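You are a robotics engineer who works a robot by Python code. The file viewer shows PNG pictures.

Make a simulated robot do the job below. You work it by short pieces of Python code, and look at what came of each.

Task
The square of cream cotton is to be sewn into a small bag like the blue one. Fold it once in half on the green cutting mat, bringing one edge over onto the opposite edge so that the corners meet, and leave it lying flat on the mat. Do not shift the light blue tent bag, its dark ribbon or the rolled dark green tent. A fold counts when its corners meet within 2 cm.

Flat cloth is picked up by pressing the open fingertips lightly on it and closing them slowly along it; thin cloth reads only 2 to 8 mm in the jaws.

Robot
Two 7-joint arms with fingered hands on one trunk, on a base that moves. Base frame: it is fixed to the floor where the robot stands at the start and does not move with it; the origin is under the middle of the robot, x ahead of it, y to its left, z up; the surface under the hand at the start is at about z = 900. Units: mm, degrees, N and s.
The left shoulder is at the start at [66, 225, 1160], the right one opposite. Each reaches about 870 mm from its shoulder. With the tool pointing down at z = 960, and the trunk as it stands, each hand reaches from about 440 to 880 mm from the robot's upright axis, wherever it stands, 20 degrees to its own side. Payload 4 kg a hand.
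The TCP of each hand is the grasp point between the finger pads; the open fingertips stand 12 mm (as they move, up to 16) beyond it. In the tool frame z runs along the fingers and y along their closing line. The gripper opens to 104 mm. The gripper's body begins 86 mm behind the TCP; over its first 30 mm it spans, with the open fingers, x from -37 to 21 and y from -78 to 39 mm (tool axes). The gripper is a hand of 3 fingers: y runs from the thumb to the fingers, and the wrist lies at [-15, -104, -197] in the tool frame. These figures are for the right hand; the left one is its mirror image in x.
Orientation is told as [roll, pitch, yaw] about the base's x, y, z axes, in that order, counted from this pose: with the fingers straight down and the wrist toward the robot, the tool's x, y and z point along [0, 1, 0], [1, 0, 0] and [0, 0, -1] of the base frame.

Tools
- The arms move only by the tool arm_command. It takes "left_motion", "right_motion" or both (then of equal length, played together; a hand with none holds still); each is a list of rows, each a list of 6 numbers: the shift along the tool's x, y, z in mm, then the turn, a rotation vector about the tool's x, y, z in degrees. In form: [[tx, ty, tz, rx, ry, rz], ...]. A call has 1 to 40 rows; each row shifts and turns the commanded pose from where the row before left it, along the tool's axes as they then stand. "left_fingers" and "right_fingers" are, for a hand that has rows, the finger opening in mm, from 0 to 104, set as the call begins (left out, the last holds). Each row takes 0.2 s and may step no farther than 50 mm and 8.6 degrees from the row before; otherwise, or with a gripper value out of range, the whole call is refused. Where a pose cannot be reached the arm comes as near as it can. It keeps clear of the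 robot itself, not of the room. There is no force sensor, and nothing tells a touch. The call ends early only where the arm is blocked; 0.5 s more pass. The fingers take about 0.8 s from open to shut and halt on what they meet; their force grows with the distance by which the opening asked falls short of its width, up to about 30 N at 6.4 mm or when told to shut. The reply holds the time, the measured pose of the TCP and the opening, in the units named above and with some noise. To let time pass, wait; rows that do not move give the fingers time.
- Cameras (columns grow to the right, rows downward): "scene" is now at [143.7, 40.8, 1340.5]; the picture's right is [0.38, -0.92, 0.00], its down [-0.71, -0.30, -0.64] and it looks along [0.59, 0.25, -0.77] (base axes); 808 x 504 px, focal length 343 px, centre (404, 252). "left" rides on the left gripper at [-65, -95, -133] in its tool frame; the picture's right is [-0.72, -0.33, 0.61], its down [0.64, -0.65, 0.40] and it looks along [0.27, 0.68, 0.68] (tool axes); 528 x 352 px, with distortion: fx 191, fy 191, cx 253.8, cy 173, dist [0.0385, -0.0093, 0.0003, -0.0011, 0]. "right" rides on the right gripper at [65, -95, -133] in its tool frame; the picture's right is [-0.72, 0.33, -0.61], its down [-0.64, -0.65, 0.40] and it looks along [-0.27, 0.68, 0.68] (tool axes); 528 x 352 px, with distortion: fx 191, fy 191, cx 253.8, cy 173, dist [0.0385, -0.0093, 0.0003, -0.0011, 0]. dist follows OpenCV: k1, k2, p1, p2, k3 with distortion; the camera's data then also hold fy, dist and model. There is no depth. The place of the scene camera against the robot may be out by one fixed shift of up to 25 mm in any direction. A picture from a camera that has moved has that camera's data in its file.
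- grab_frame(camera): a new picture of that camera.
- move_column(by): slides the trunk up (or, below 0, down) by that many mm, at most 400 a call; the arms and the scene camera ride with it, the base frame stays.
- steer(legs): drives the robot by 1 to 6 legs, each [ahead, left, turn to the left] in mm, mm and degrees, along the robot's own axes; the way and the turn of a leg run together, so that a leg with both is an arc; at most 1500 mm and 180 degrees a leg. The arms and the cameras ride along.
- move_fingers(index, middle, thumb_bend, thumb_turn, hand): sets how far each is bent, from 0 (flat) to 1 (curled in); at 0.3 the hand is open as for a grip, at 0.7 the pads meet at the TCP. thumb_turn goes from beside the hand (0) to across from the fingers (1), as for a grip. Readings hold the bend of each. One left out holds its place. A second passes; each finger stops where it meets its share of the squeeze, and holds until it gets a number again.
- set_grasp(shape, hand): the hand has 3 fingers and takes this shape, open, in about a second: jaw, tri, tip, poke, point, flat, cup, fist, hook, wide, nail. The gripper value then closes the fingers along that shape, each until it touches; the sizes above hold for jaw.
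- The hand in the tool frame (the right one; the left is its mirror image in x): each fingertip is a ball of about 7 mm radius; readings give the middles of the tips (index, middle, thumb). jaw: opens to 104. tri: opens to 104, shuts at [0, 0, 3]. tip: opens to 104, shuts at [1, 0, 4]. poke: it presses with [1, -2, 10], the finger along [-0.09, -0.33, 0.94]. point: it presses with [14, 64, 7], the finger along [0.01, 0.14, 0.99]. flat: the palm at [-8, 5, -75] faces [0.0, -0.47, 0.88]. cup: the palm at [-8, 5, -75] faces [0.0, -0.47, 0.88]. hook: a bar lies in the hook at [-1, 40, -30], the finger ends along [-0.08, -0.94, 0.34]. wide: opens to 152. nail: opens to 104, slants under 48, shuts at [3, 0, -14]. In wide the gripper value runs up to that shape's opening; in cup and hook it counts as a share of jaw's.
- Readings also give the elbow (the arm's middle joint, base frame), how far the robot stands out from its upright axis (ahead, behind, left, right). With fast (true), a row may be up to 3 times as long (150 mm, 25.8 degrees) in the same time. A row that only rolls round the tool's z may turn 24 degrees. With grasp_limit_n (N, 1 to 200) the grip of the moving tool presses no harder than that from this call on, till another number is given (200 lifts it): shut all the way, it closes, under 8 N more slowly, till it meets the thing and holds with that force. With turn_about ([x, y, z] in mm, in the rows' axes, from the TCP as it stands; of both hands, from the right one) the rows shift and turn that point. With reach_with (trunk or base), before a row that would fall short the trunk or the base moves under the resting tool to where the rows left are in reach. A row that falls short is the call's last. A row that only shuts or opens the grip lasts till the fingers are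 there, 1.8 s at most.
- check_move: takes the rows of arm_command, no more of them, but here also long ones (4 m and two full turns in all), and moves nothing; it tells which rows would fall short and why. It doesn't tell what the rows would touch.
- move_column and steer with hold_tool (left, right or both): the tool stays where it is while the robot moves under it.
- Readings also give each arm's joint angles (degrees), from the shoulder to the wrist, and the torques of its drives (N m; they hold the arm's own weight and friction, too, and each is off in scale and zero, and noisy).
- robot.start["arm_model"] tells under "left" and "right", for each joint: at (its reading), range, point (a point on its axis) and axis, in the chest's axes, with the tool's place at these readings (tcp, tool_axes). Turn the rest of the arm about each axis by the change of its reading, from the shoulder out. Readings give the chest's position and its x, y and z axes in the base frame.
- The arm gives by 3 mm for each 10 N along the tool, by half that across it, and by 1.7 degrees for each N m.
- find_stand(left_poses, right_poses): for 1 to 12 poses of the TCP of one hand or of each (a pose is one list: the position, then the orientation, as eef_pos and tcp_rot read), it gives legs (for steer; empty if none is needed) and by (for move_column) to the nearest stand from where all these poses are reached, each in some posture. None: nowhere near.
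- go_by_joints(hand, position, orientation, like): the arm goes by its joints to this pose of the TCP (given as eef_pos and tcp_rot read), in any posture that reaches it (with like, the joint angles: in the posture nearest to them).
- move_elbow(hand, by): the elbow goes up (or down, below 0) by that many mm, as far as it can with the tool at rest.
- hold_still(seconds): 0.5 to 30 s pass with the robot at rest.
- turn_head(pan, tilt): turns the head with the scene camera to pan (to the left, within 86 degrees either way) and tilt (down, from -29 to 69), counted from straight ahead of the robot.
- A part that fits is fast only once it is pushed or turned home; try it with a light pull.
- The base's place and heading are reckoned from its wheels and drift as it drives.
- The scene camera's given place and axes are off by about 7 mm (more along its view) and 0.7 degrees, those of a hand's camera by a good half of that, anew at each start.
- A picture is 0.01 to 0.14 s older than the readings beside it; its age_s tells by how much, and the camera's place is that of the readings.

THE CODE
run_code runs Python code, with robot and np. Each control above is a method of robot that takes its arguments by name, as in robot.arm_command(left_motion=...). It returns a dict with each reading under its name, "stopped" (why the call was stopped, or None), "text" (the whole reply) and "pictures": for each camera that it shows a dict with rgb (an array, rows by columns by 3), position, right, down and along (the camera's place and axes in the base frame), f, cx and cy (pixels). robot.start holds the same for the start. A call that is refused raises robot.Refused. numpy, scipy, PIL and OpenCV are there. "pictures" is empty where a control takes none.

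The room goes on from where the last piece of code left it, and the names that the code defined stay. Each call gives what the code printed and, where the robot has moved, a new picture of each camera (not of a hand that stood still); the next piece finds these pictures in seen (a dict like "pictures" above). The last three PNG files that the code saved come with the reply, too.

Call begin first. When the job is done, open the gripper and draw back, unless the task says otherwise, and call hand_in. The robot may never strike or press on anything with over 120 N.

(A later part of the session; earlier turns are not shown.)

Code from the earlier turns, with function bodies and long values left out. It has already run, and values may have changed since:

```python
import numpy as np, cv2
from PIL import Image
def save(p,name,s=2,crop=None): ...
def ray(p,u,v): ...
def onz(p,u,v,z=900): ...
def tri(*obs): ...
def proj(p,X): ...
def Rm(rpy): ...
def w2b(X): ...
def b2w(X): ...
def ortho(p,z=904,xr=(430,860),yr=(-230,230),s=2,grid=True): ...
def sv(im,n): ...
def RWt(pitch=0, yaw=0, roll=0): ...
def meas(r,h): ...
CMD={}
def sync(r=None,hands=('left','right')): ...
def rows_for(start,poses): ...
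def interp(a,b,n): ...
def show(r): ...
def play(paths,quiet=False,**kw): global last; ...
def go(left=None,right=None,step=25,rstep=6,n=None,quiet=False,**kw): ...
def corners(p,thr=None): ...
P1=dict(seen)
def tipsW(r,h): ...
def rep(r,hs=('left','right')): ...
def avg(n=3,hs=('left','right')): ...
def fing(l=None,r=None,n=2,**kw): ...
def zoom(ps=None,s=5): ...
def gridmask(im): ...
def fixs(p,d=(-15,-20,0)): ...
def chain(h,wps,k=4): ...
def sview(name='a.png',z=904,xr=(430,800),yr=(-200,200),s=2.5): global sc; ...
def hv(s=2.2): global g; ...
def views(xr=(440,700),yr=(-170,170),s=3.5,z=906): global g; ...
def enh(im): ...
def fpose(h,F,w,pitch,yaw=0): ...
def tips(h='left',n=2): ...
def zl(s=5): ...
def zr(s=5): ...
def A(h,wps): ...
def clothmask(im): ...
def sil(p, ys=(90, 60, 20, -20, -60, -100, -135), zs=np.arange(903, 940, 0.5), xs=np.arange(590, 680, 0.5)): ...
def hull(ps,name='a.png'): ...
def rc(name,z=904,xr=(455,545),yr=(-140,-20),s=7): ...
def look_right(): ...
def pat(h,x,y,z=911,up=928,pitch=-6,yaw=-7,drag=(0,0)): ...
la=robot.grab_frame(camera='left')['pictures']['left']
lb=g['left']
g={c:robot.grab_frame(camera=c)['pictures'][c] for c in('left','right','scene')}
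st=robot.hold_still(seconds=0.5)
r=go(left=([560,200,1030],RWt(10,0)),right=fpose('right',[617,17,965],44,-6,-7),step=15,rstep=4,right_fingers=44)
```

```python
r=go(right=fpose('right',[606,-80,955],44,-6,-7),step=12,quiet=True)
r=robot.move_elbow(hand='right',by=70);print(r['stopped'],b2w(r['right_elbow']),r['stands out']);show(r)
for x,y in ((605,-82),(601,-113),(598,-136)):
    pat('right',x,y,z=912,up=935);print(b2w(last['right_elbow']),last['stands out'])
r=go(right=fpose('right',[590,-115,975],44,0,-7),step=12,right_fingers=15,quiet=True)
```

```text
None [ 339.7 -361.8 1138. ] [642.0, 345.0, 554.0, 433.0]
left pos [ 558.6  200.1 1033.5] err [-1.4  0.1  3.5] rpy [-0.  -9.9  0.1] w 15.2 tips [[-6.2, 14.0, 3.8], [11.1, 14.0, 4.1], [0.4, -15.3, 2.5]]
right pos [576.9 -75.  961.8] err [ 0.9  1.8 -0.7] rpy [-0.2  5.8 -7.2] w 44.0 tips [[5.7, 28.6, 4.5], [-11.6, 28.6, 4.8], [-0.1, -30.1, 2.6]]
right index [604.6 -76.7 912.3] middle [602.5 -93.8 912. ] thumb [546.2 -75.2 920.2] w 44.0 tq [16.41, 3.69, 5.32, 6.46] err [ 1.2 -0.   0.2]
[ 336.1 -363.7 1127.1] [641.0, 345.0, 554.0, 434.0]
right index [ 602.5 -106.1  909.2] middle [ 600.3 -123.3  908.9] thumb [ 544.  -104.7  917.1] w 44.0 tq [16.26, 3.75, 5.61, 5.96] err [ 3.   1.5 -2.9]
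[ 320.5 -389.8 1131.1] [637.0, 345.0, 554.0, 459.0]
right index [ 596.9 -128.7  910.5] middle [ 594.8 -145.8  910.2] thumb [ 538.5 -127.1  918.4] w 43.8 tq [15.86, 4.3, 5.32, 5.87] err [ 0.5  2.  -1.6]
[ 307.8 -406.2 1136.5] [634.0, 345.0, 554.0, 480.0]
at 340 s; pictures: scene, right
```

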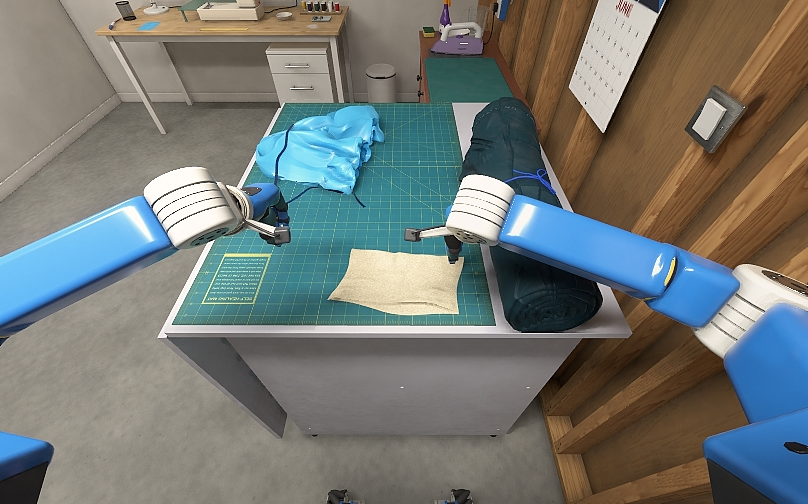

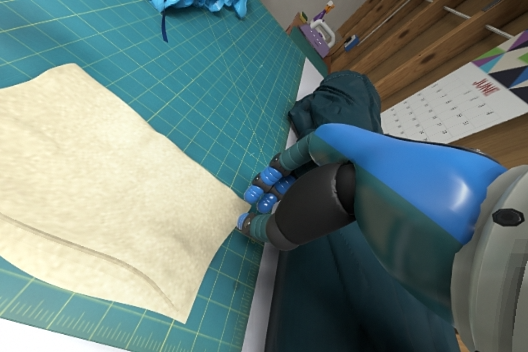

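```python
r=go(left=([560,150,985],RWt(5,0)),right=([545,-110,985],RWt(5,-3)),step=15,rstep=4,quiet=True)
T={c:robot.grab_frame(camera=c)['pictures'][c] for c in('left','right')}
r=go(left=([520,160,955],RWt(36,0)),right=([495,-105,955],RWt(36,-7)),step=15,rstep=4,quiet=True);print(b2w(r['right_elbow']),r['stands out'])
g={c:robot.grab_frame(camera=c)['pictures'][c] for c in('left','right','scene')}
a=np.vstack([enh(ortho(p,904,xr=(480,550),yr=(50,150),s=7)) for p in (T['left'],g['left'])])
b=np.vstack([enh(ortho(p,904,xr=(455,525),yr=(-140,-40),s=7)) for p in (T['right'],g['right'])])
sv(np.hstack([a,b]),'a.png')
im=np.hstack([g['left']['rgb'][0:280,250:528],g['right']['rgb'][20:300,0:278]]);Image.fromarray(im).resize((im.shape[1]*3,im.shape[0]*3),Image.LANCZOS).save('b.png')
hull([g['left'],g['right'],fixs(g['scene'],(-17,-20,0))],'h.png')
```

```text
[ 253.2 -409.7 1080.5] [547.0, 345.0, 537.0, 476.0]
at 344 s; pictures: scene, right, left, a.png, b.png, h.png
```

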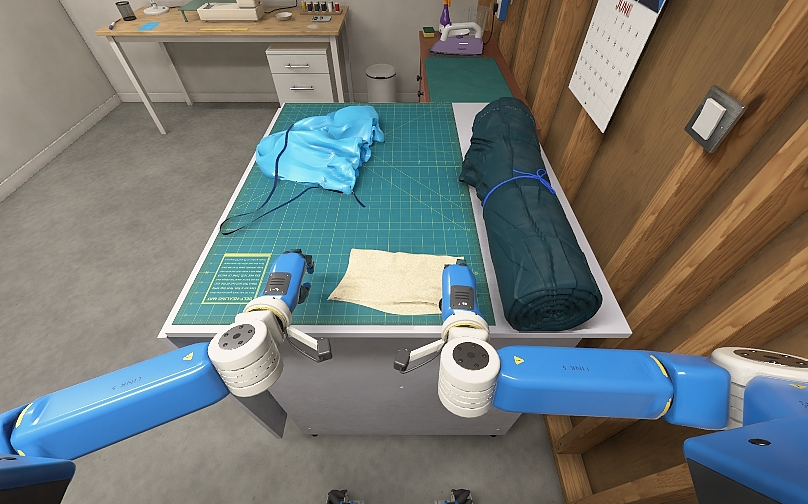

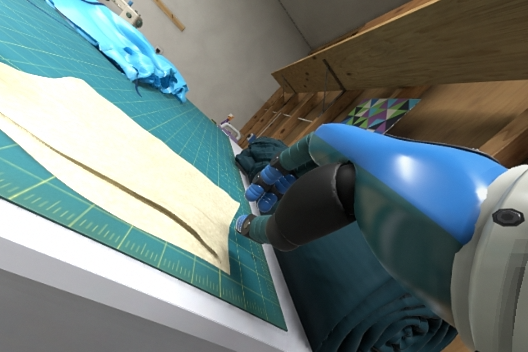

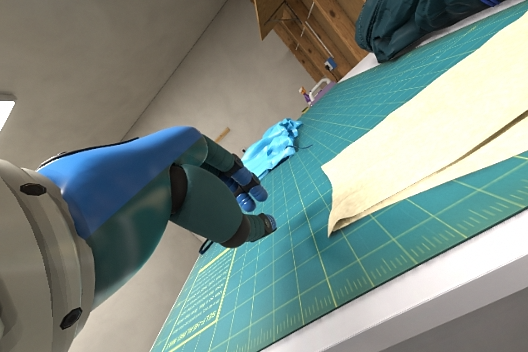

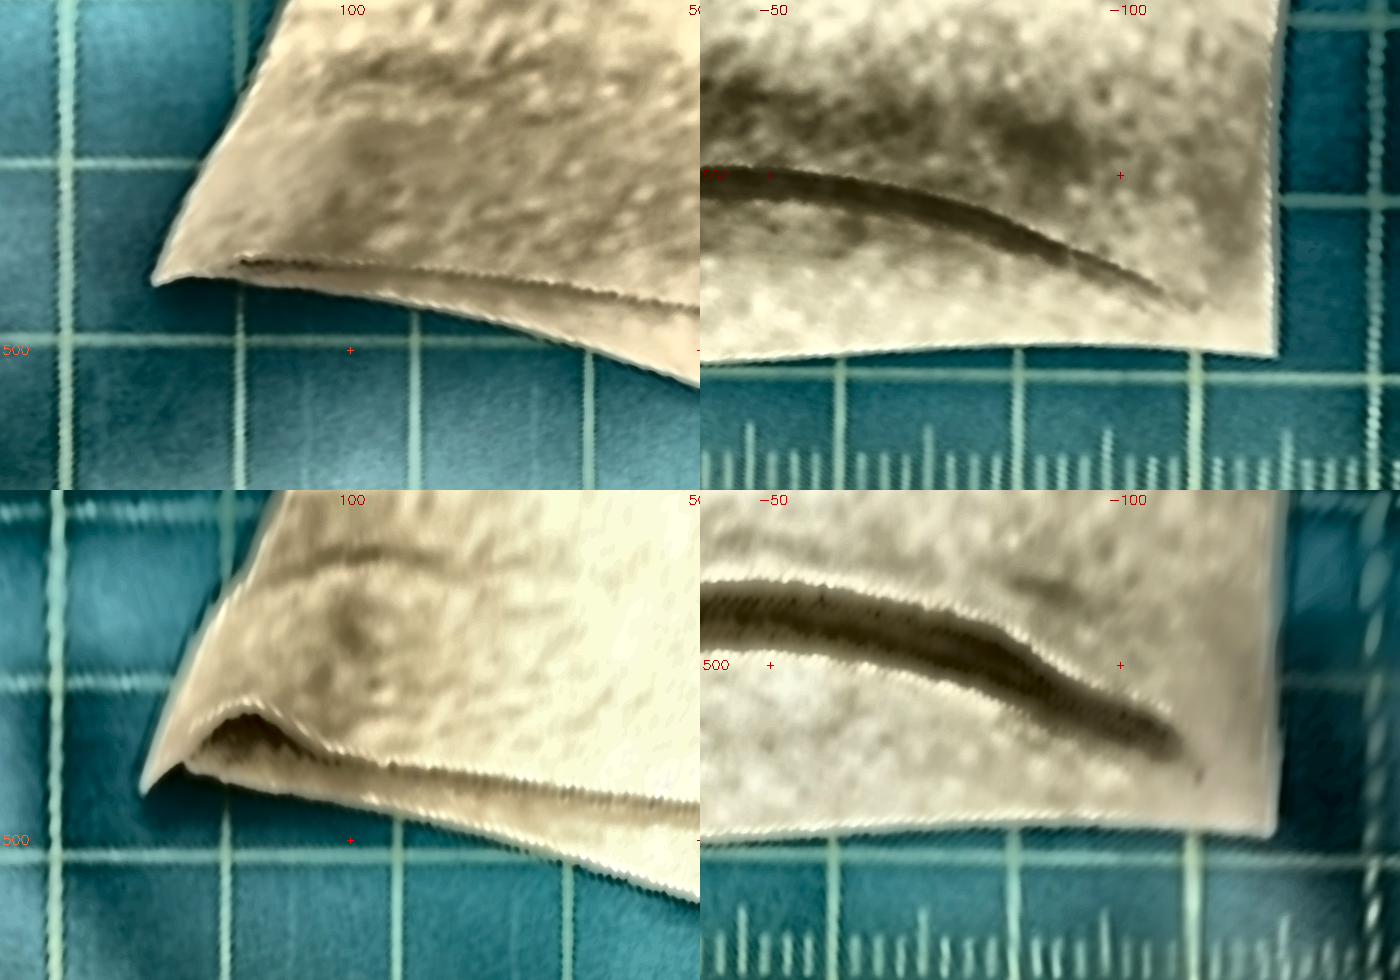

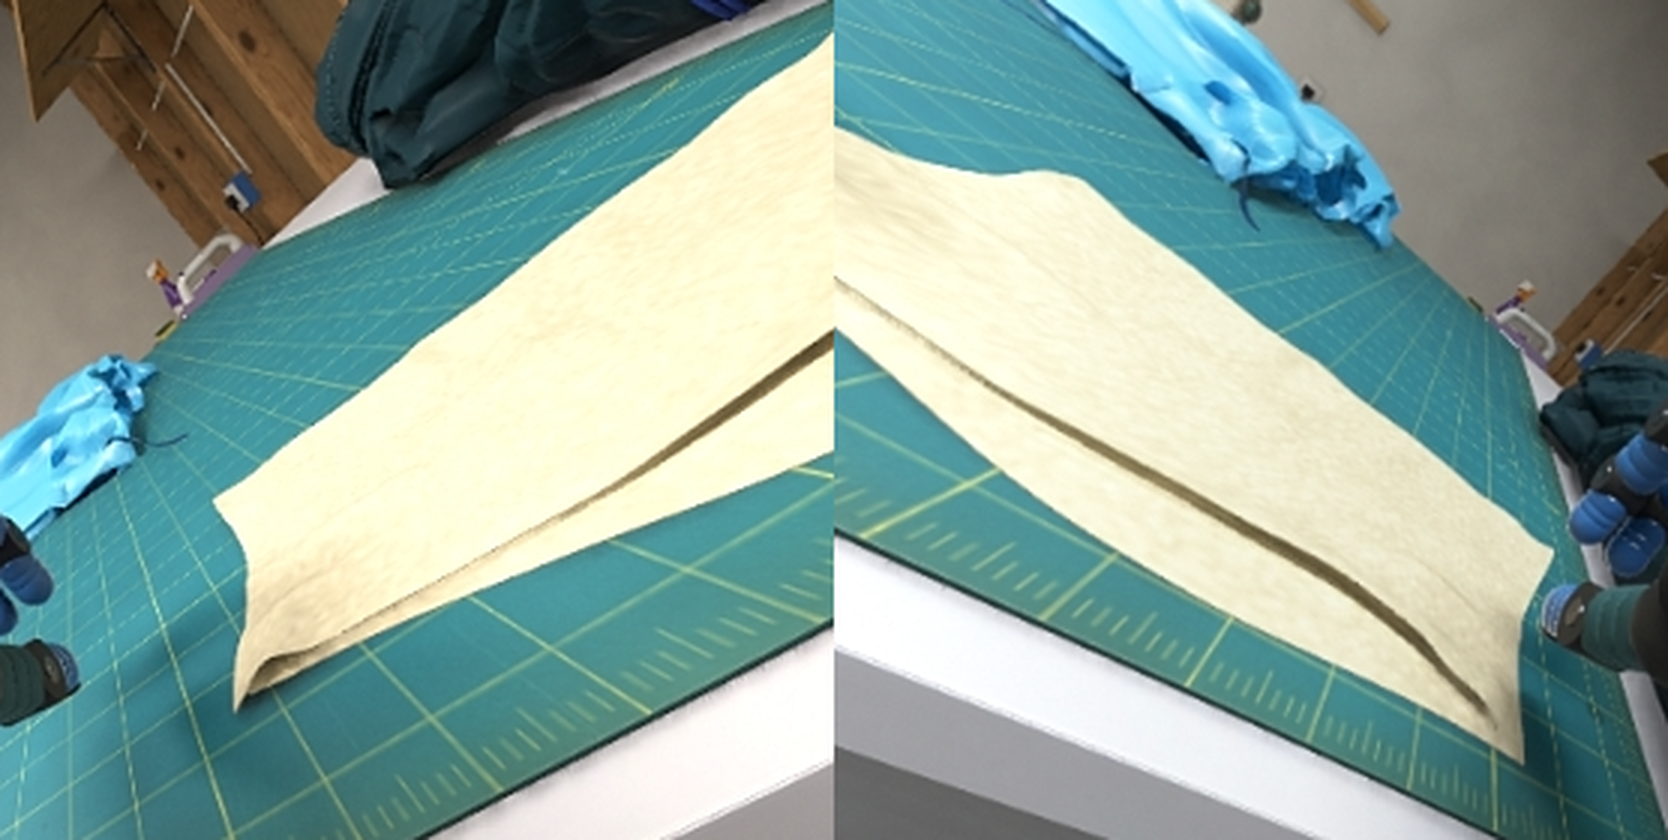

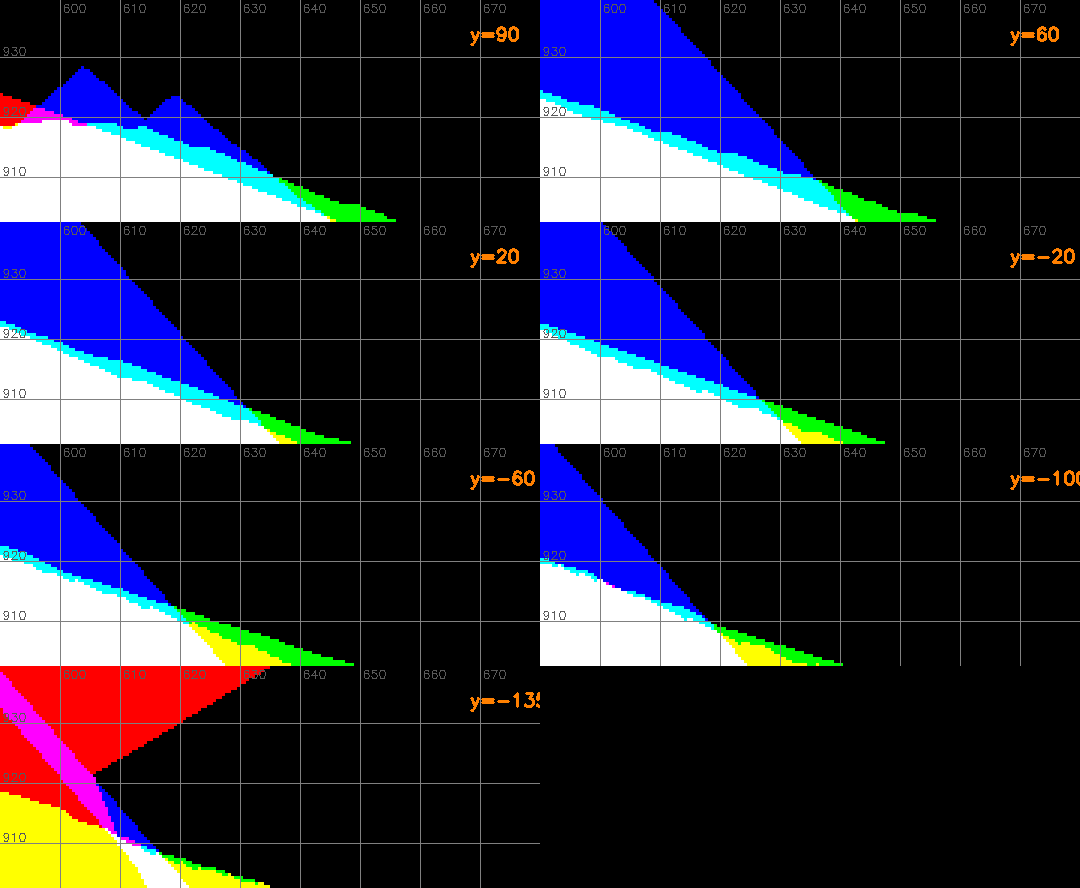

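```python
r=go(left=([510,190,1040],RWt(25,0)),right=([495,-100,1040],RWt(25,-7)),step=15,rstep=4,quiet=True)
r=go(left=([480,240,1150],RWt(20,0)),right=([480,-100,1170],RWt(20,-7)),step=20,rstep=4,left_fingers=104,right_fingers=104)
print(b2w(r['right_elbow']),r['stands out'])
robot.hold_still(seconds=3)
fin=robot.grab_frame(camera='scene')['pictures']['scene']
a=ortho(fixs(P1['scene']),904,xr=(420,1350),yr=(-450,480),s=0.85);b=ortho(fixs(fin),904,xr=(420,1350),yr=(-450,480),s=0.85)
sv(np.hstack([a,b]),'a.png');sv(ortho(fixs(fin),904,xr=(430,700),yr=(-200,200),s=3),'b.png')
```

```text
['left hand out of reach, approached as far as the arm can: row 3 (row 3: joint 4 at its end (1 is at the shoulder); short by 16.0 mm and 1.0 degrees)']
left pos [ 500.9  206.8 1075.5] err [ 20.9 -33.2 -74.5] rpy [ -0.  -23.4  -0.3] w 98.4 tips [[-6.0, 55.4, 4.5], [10.8, 58.5, 3.8], [0.3, -60.1, 2.4]]
right pos [ 490.1  -99.8 1094.5] err [ 10.1   0.2 -75.5] rpy [ -0.4 -22.8  -6.6] w 97.9 tips [[6.8, 57.3, 2.8], [-11.2, 59.1, 3.9], [-0.6, -59.8, 0.9]]
[ 316.2 -396.9 1131.5] [565.0, 345.0, 457.0, 470.0]
at 351 s; pictures: scene, right, left, a.png, b.png
```

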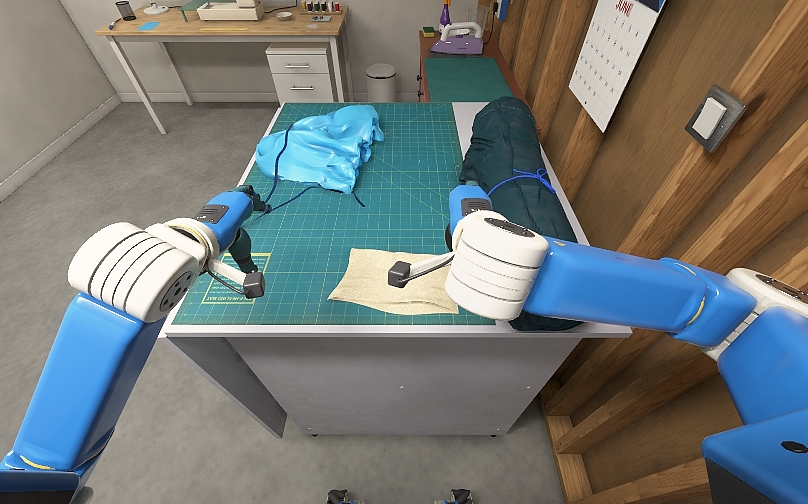

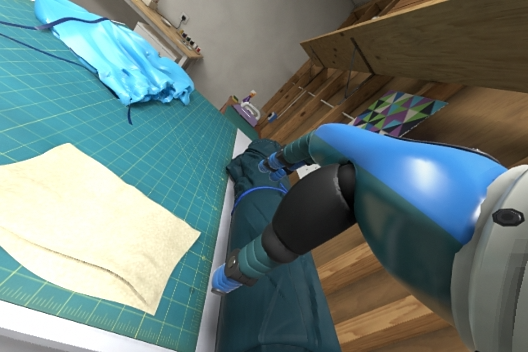

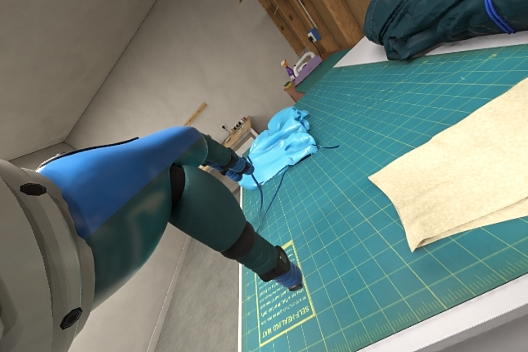

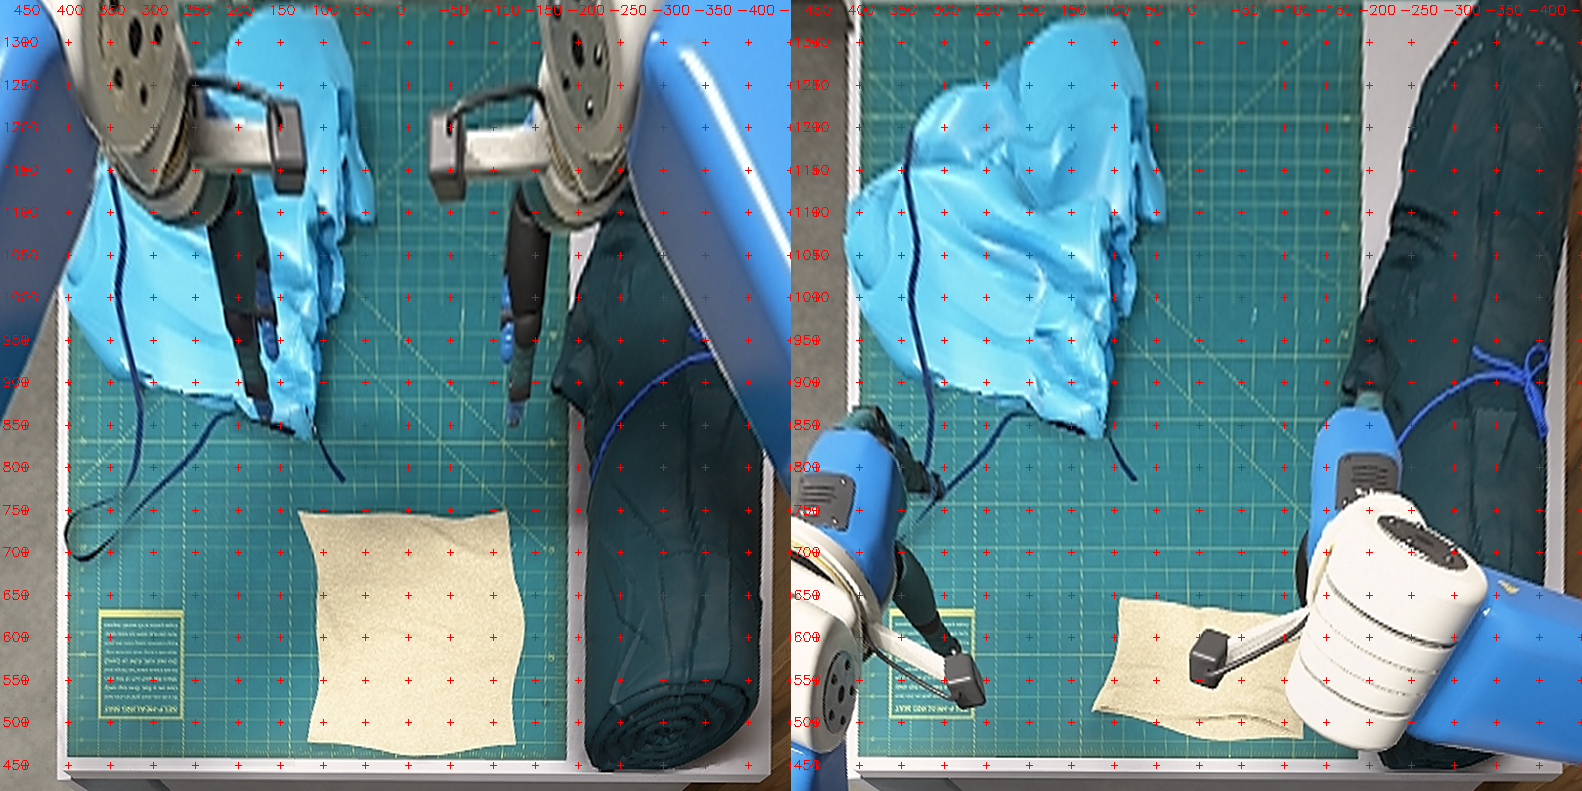

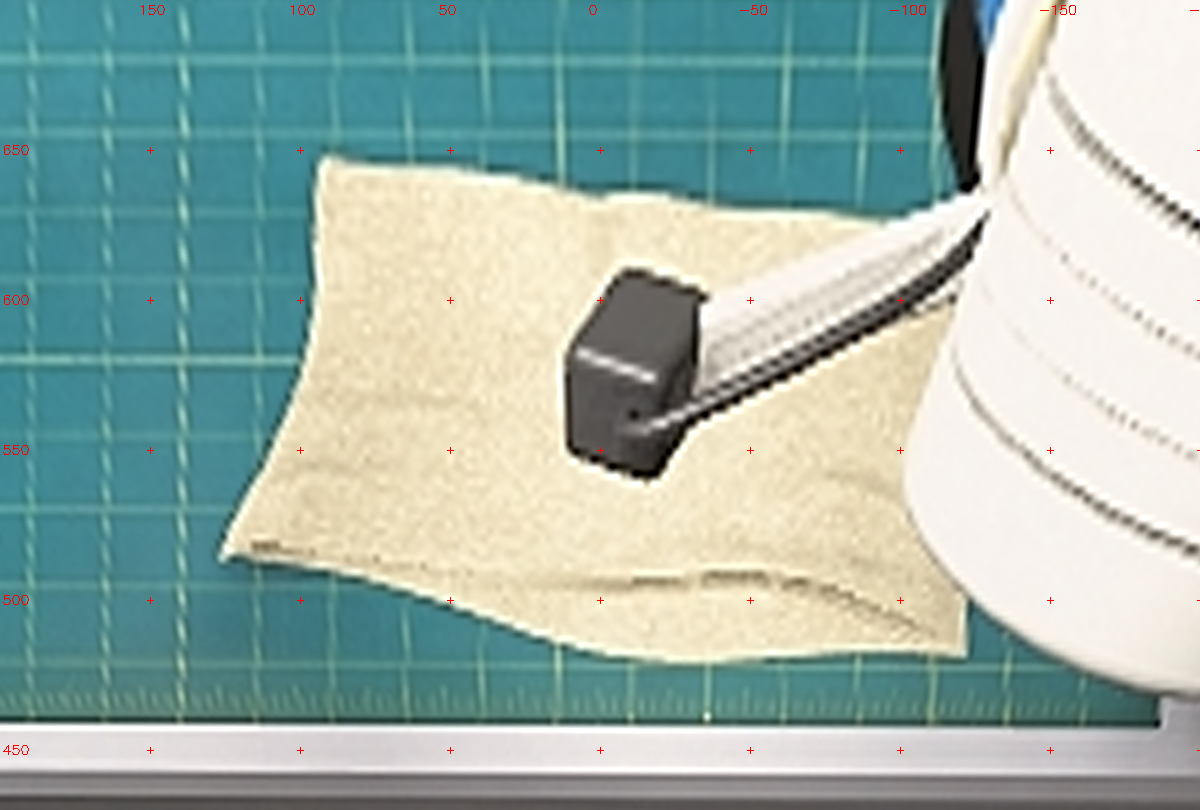

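```python
r=robot.move_column(by=80);st=robot.hold_still(seconds=2);sync(st);show(st)
```

```text
left pos [ 500.9  207.  1156.3] err [0. 0. 0.] rpy [ -0.1 -23.5  -0.2] w 98.4 tips [[-5.9, 53.9, 4.5], [10.8, 58.5, 3.8], [-0.5, -59.8, 1.1]]
right pos [ 488.9 -100.6 1175.3] err [0. 0. 0.] rpy [ -0.4 -22.8  -6.6] w 97.9 tips [[6.8, 57.3, 2.8], [-11.2, 59.1, 3.9], [-0.6, -59.8, 0.9]]
at 356 s; pictures: scene, right, left
```

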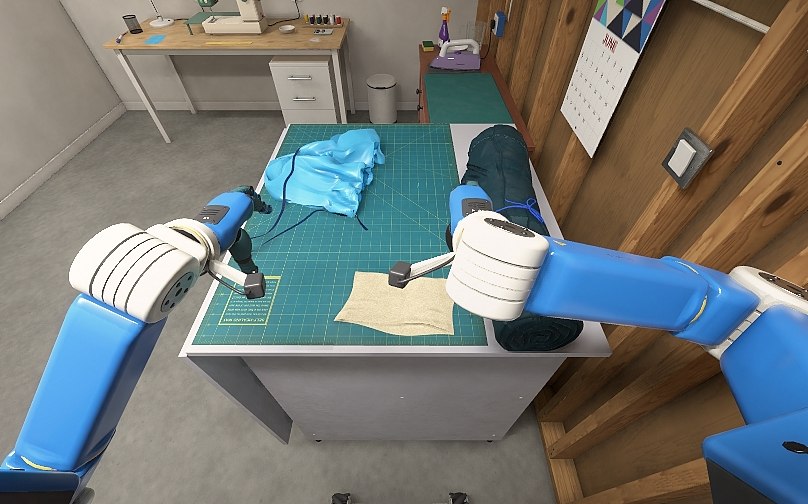

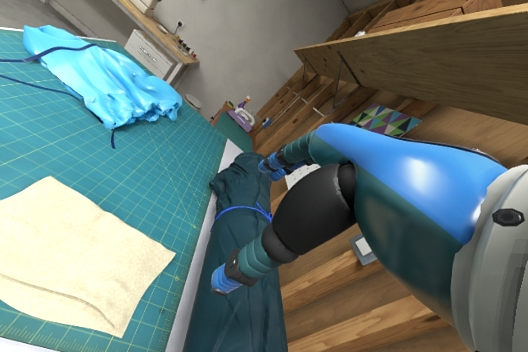

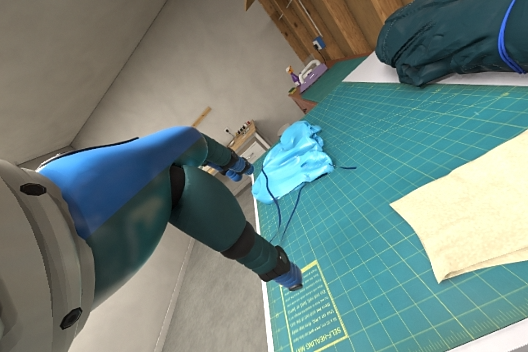

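Request:
hand_in()

```text
Handed in.
```

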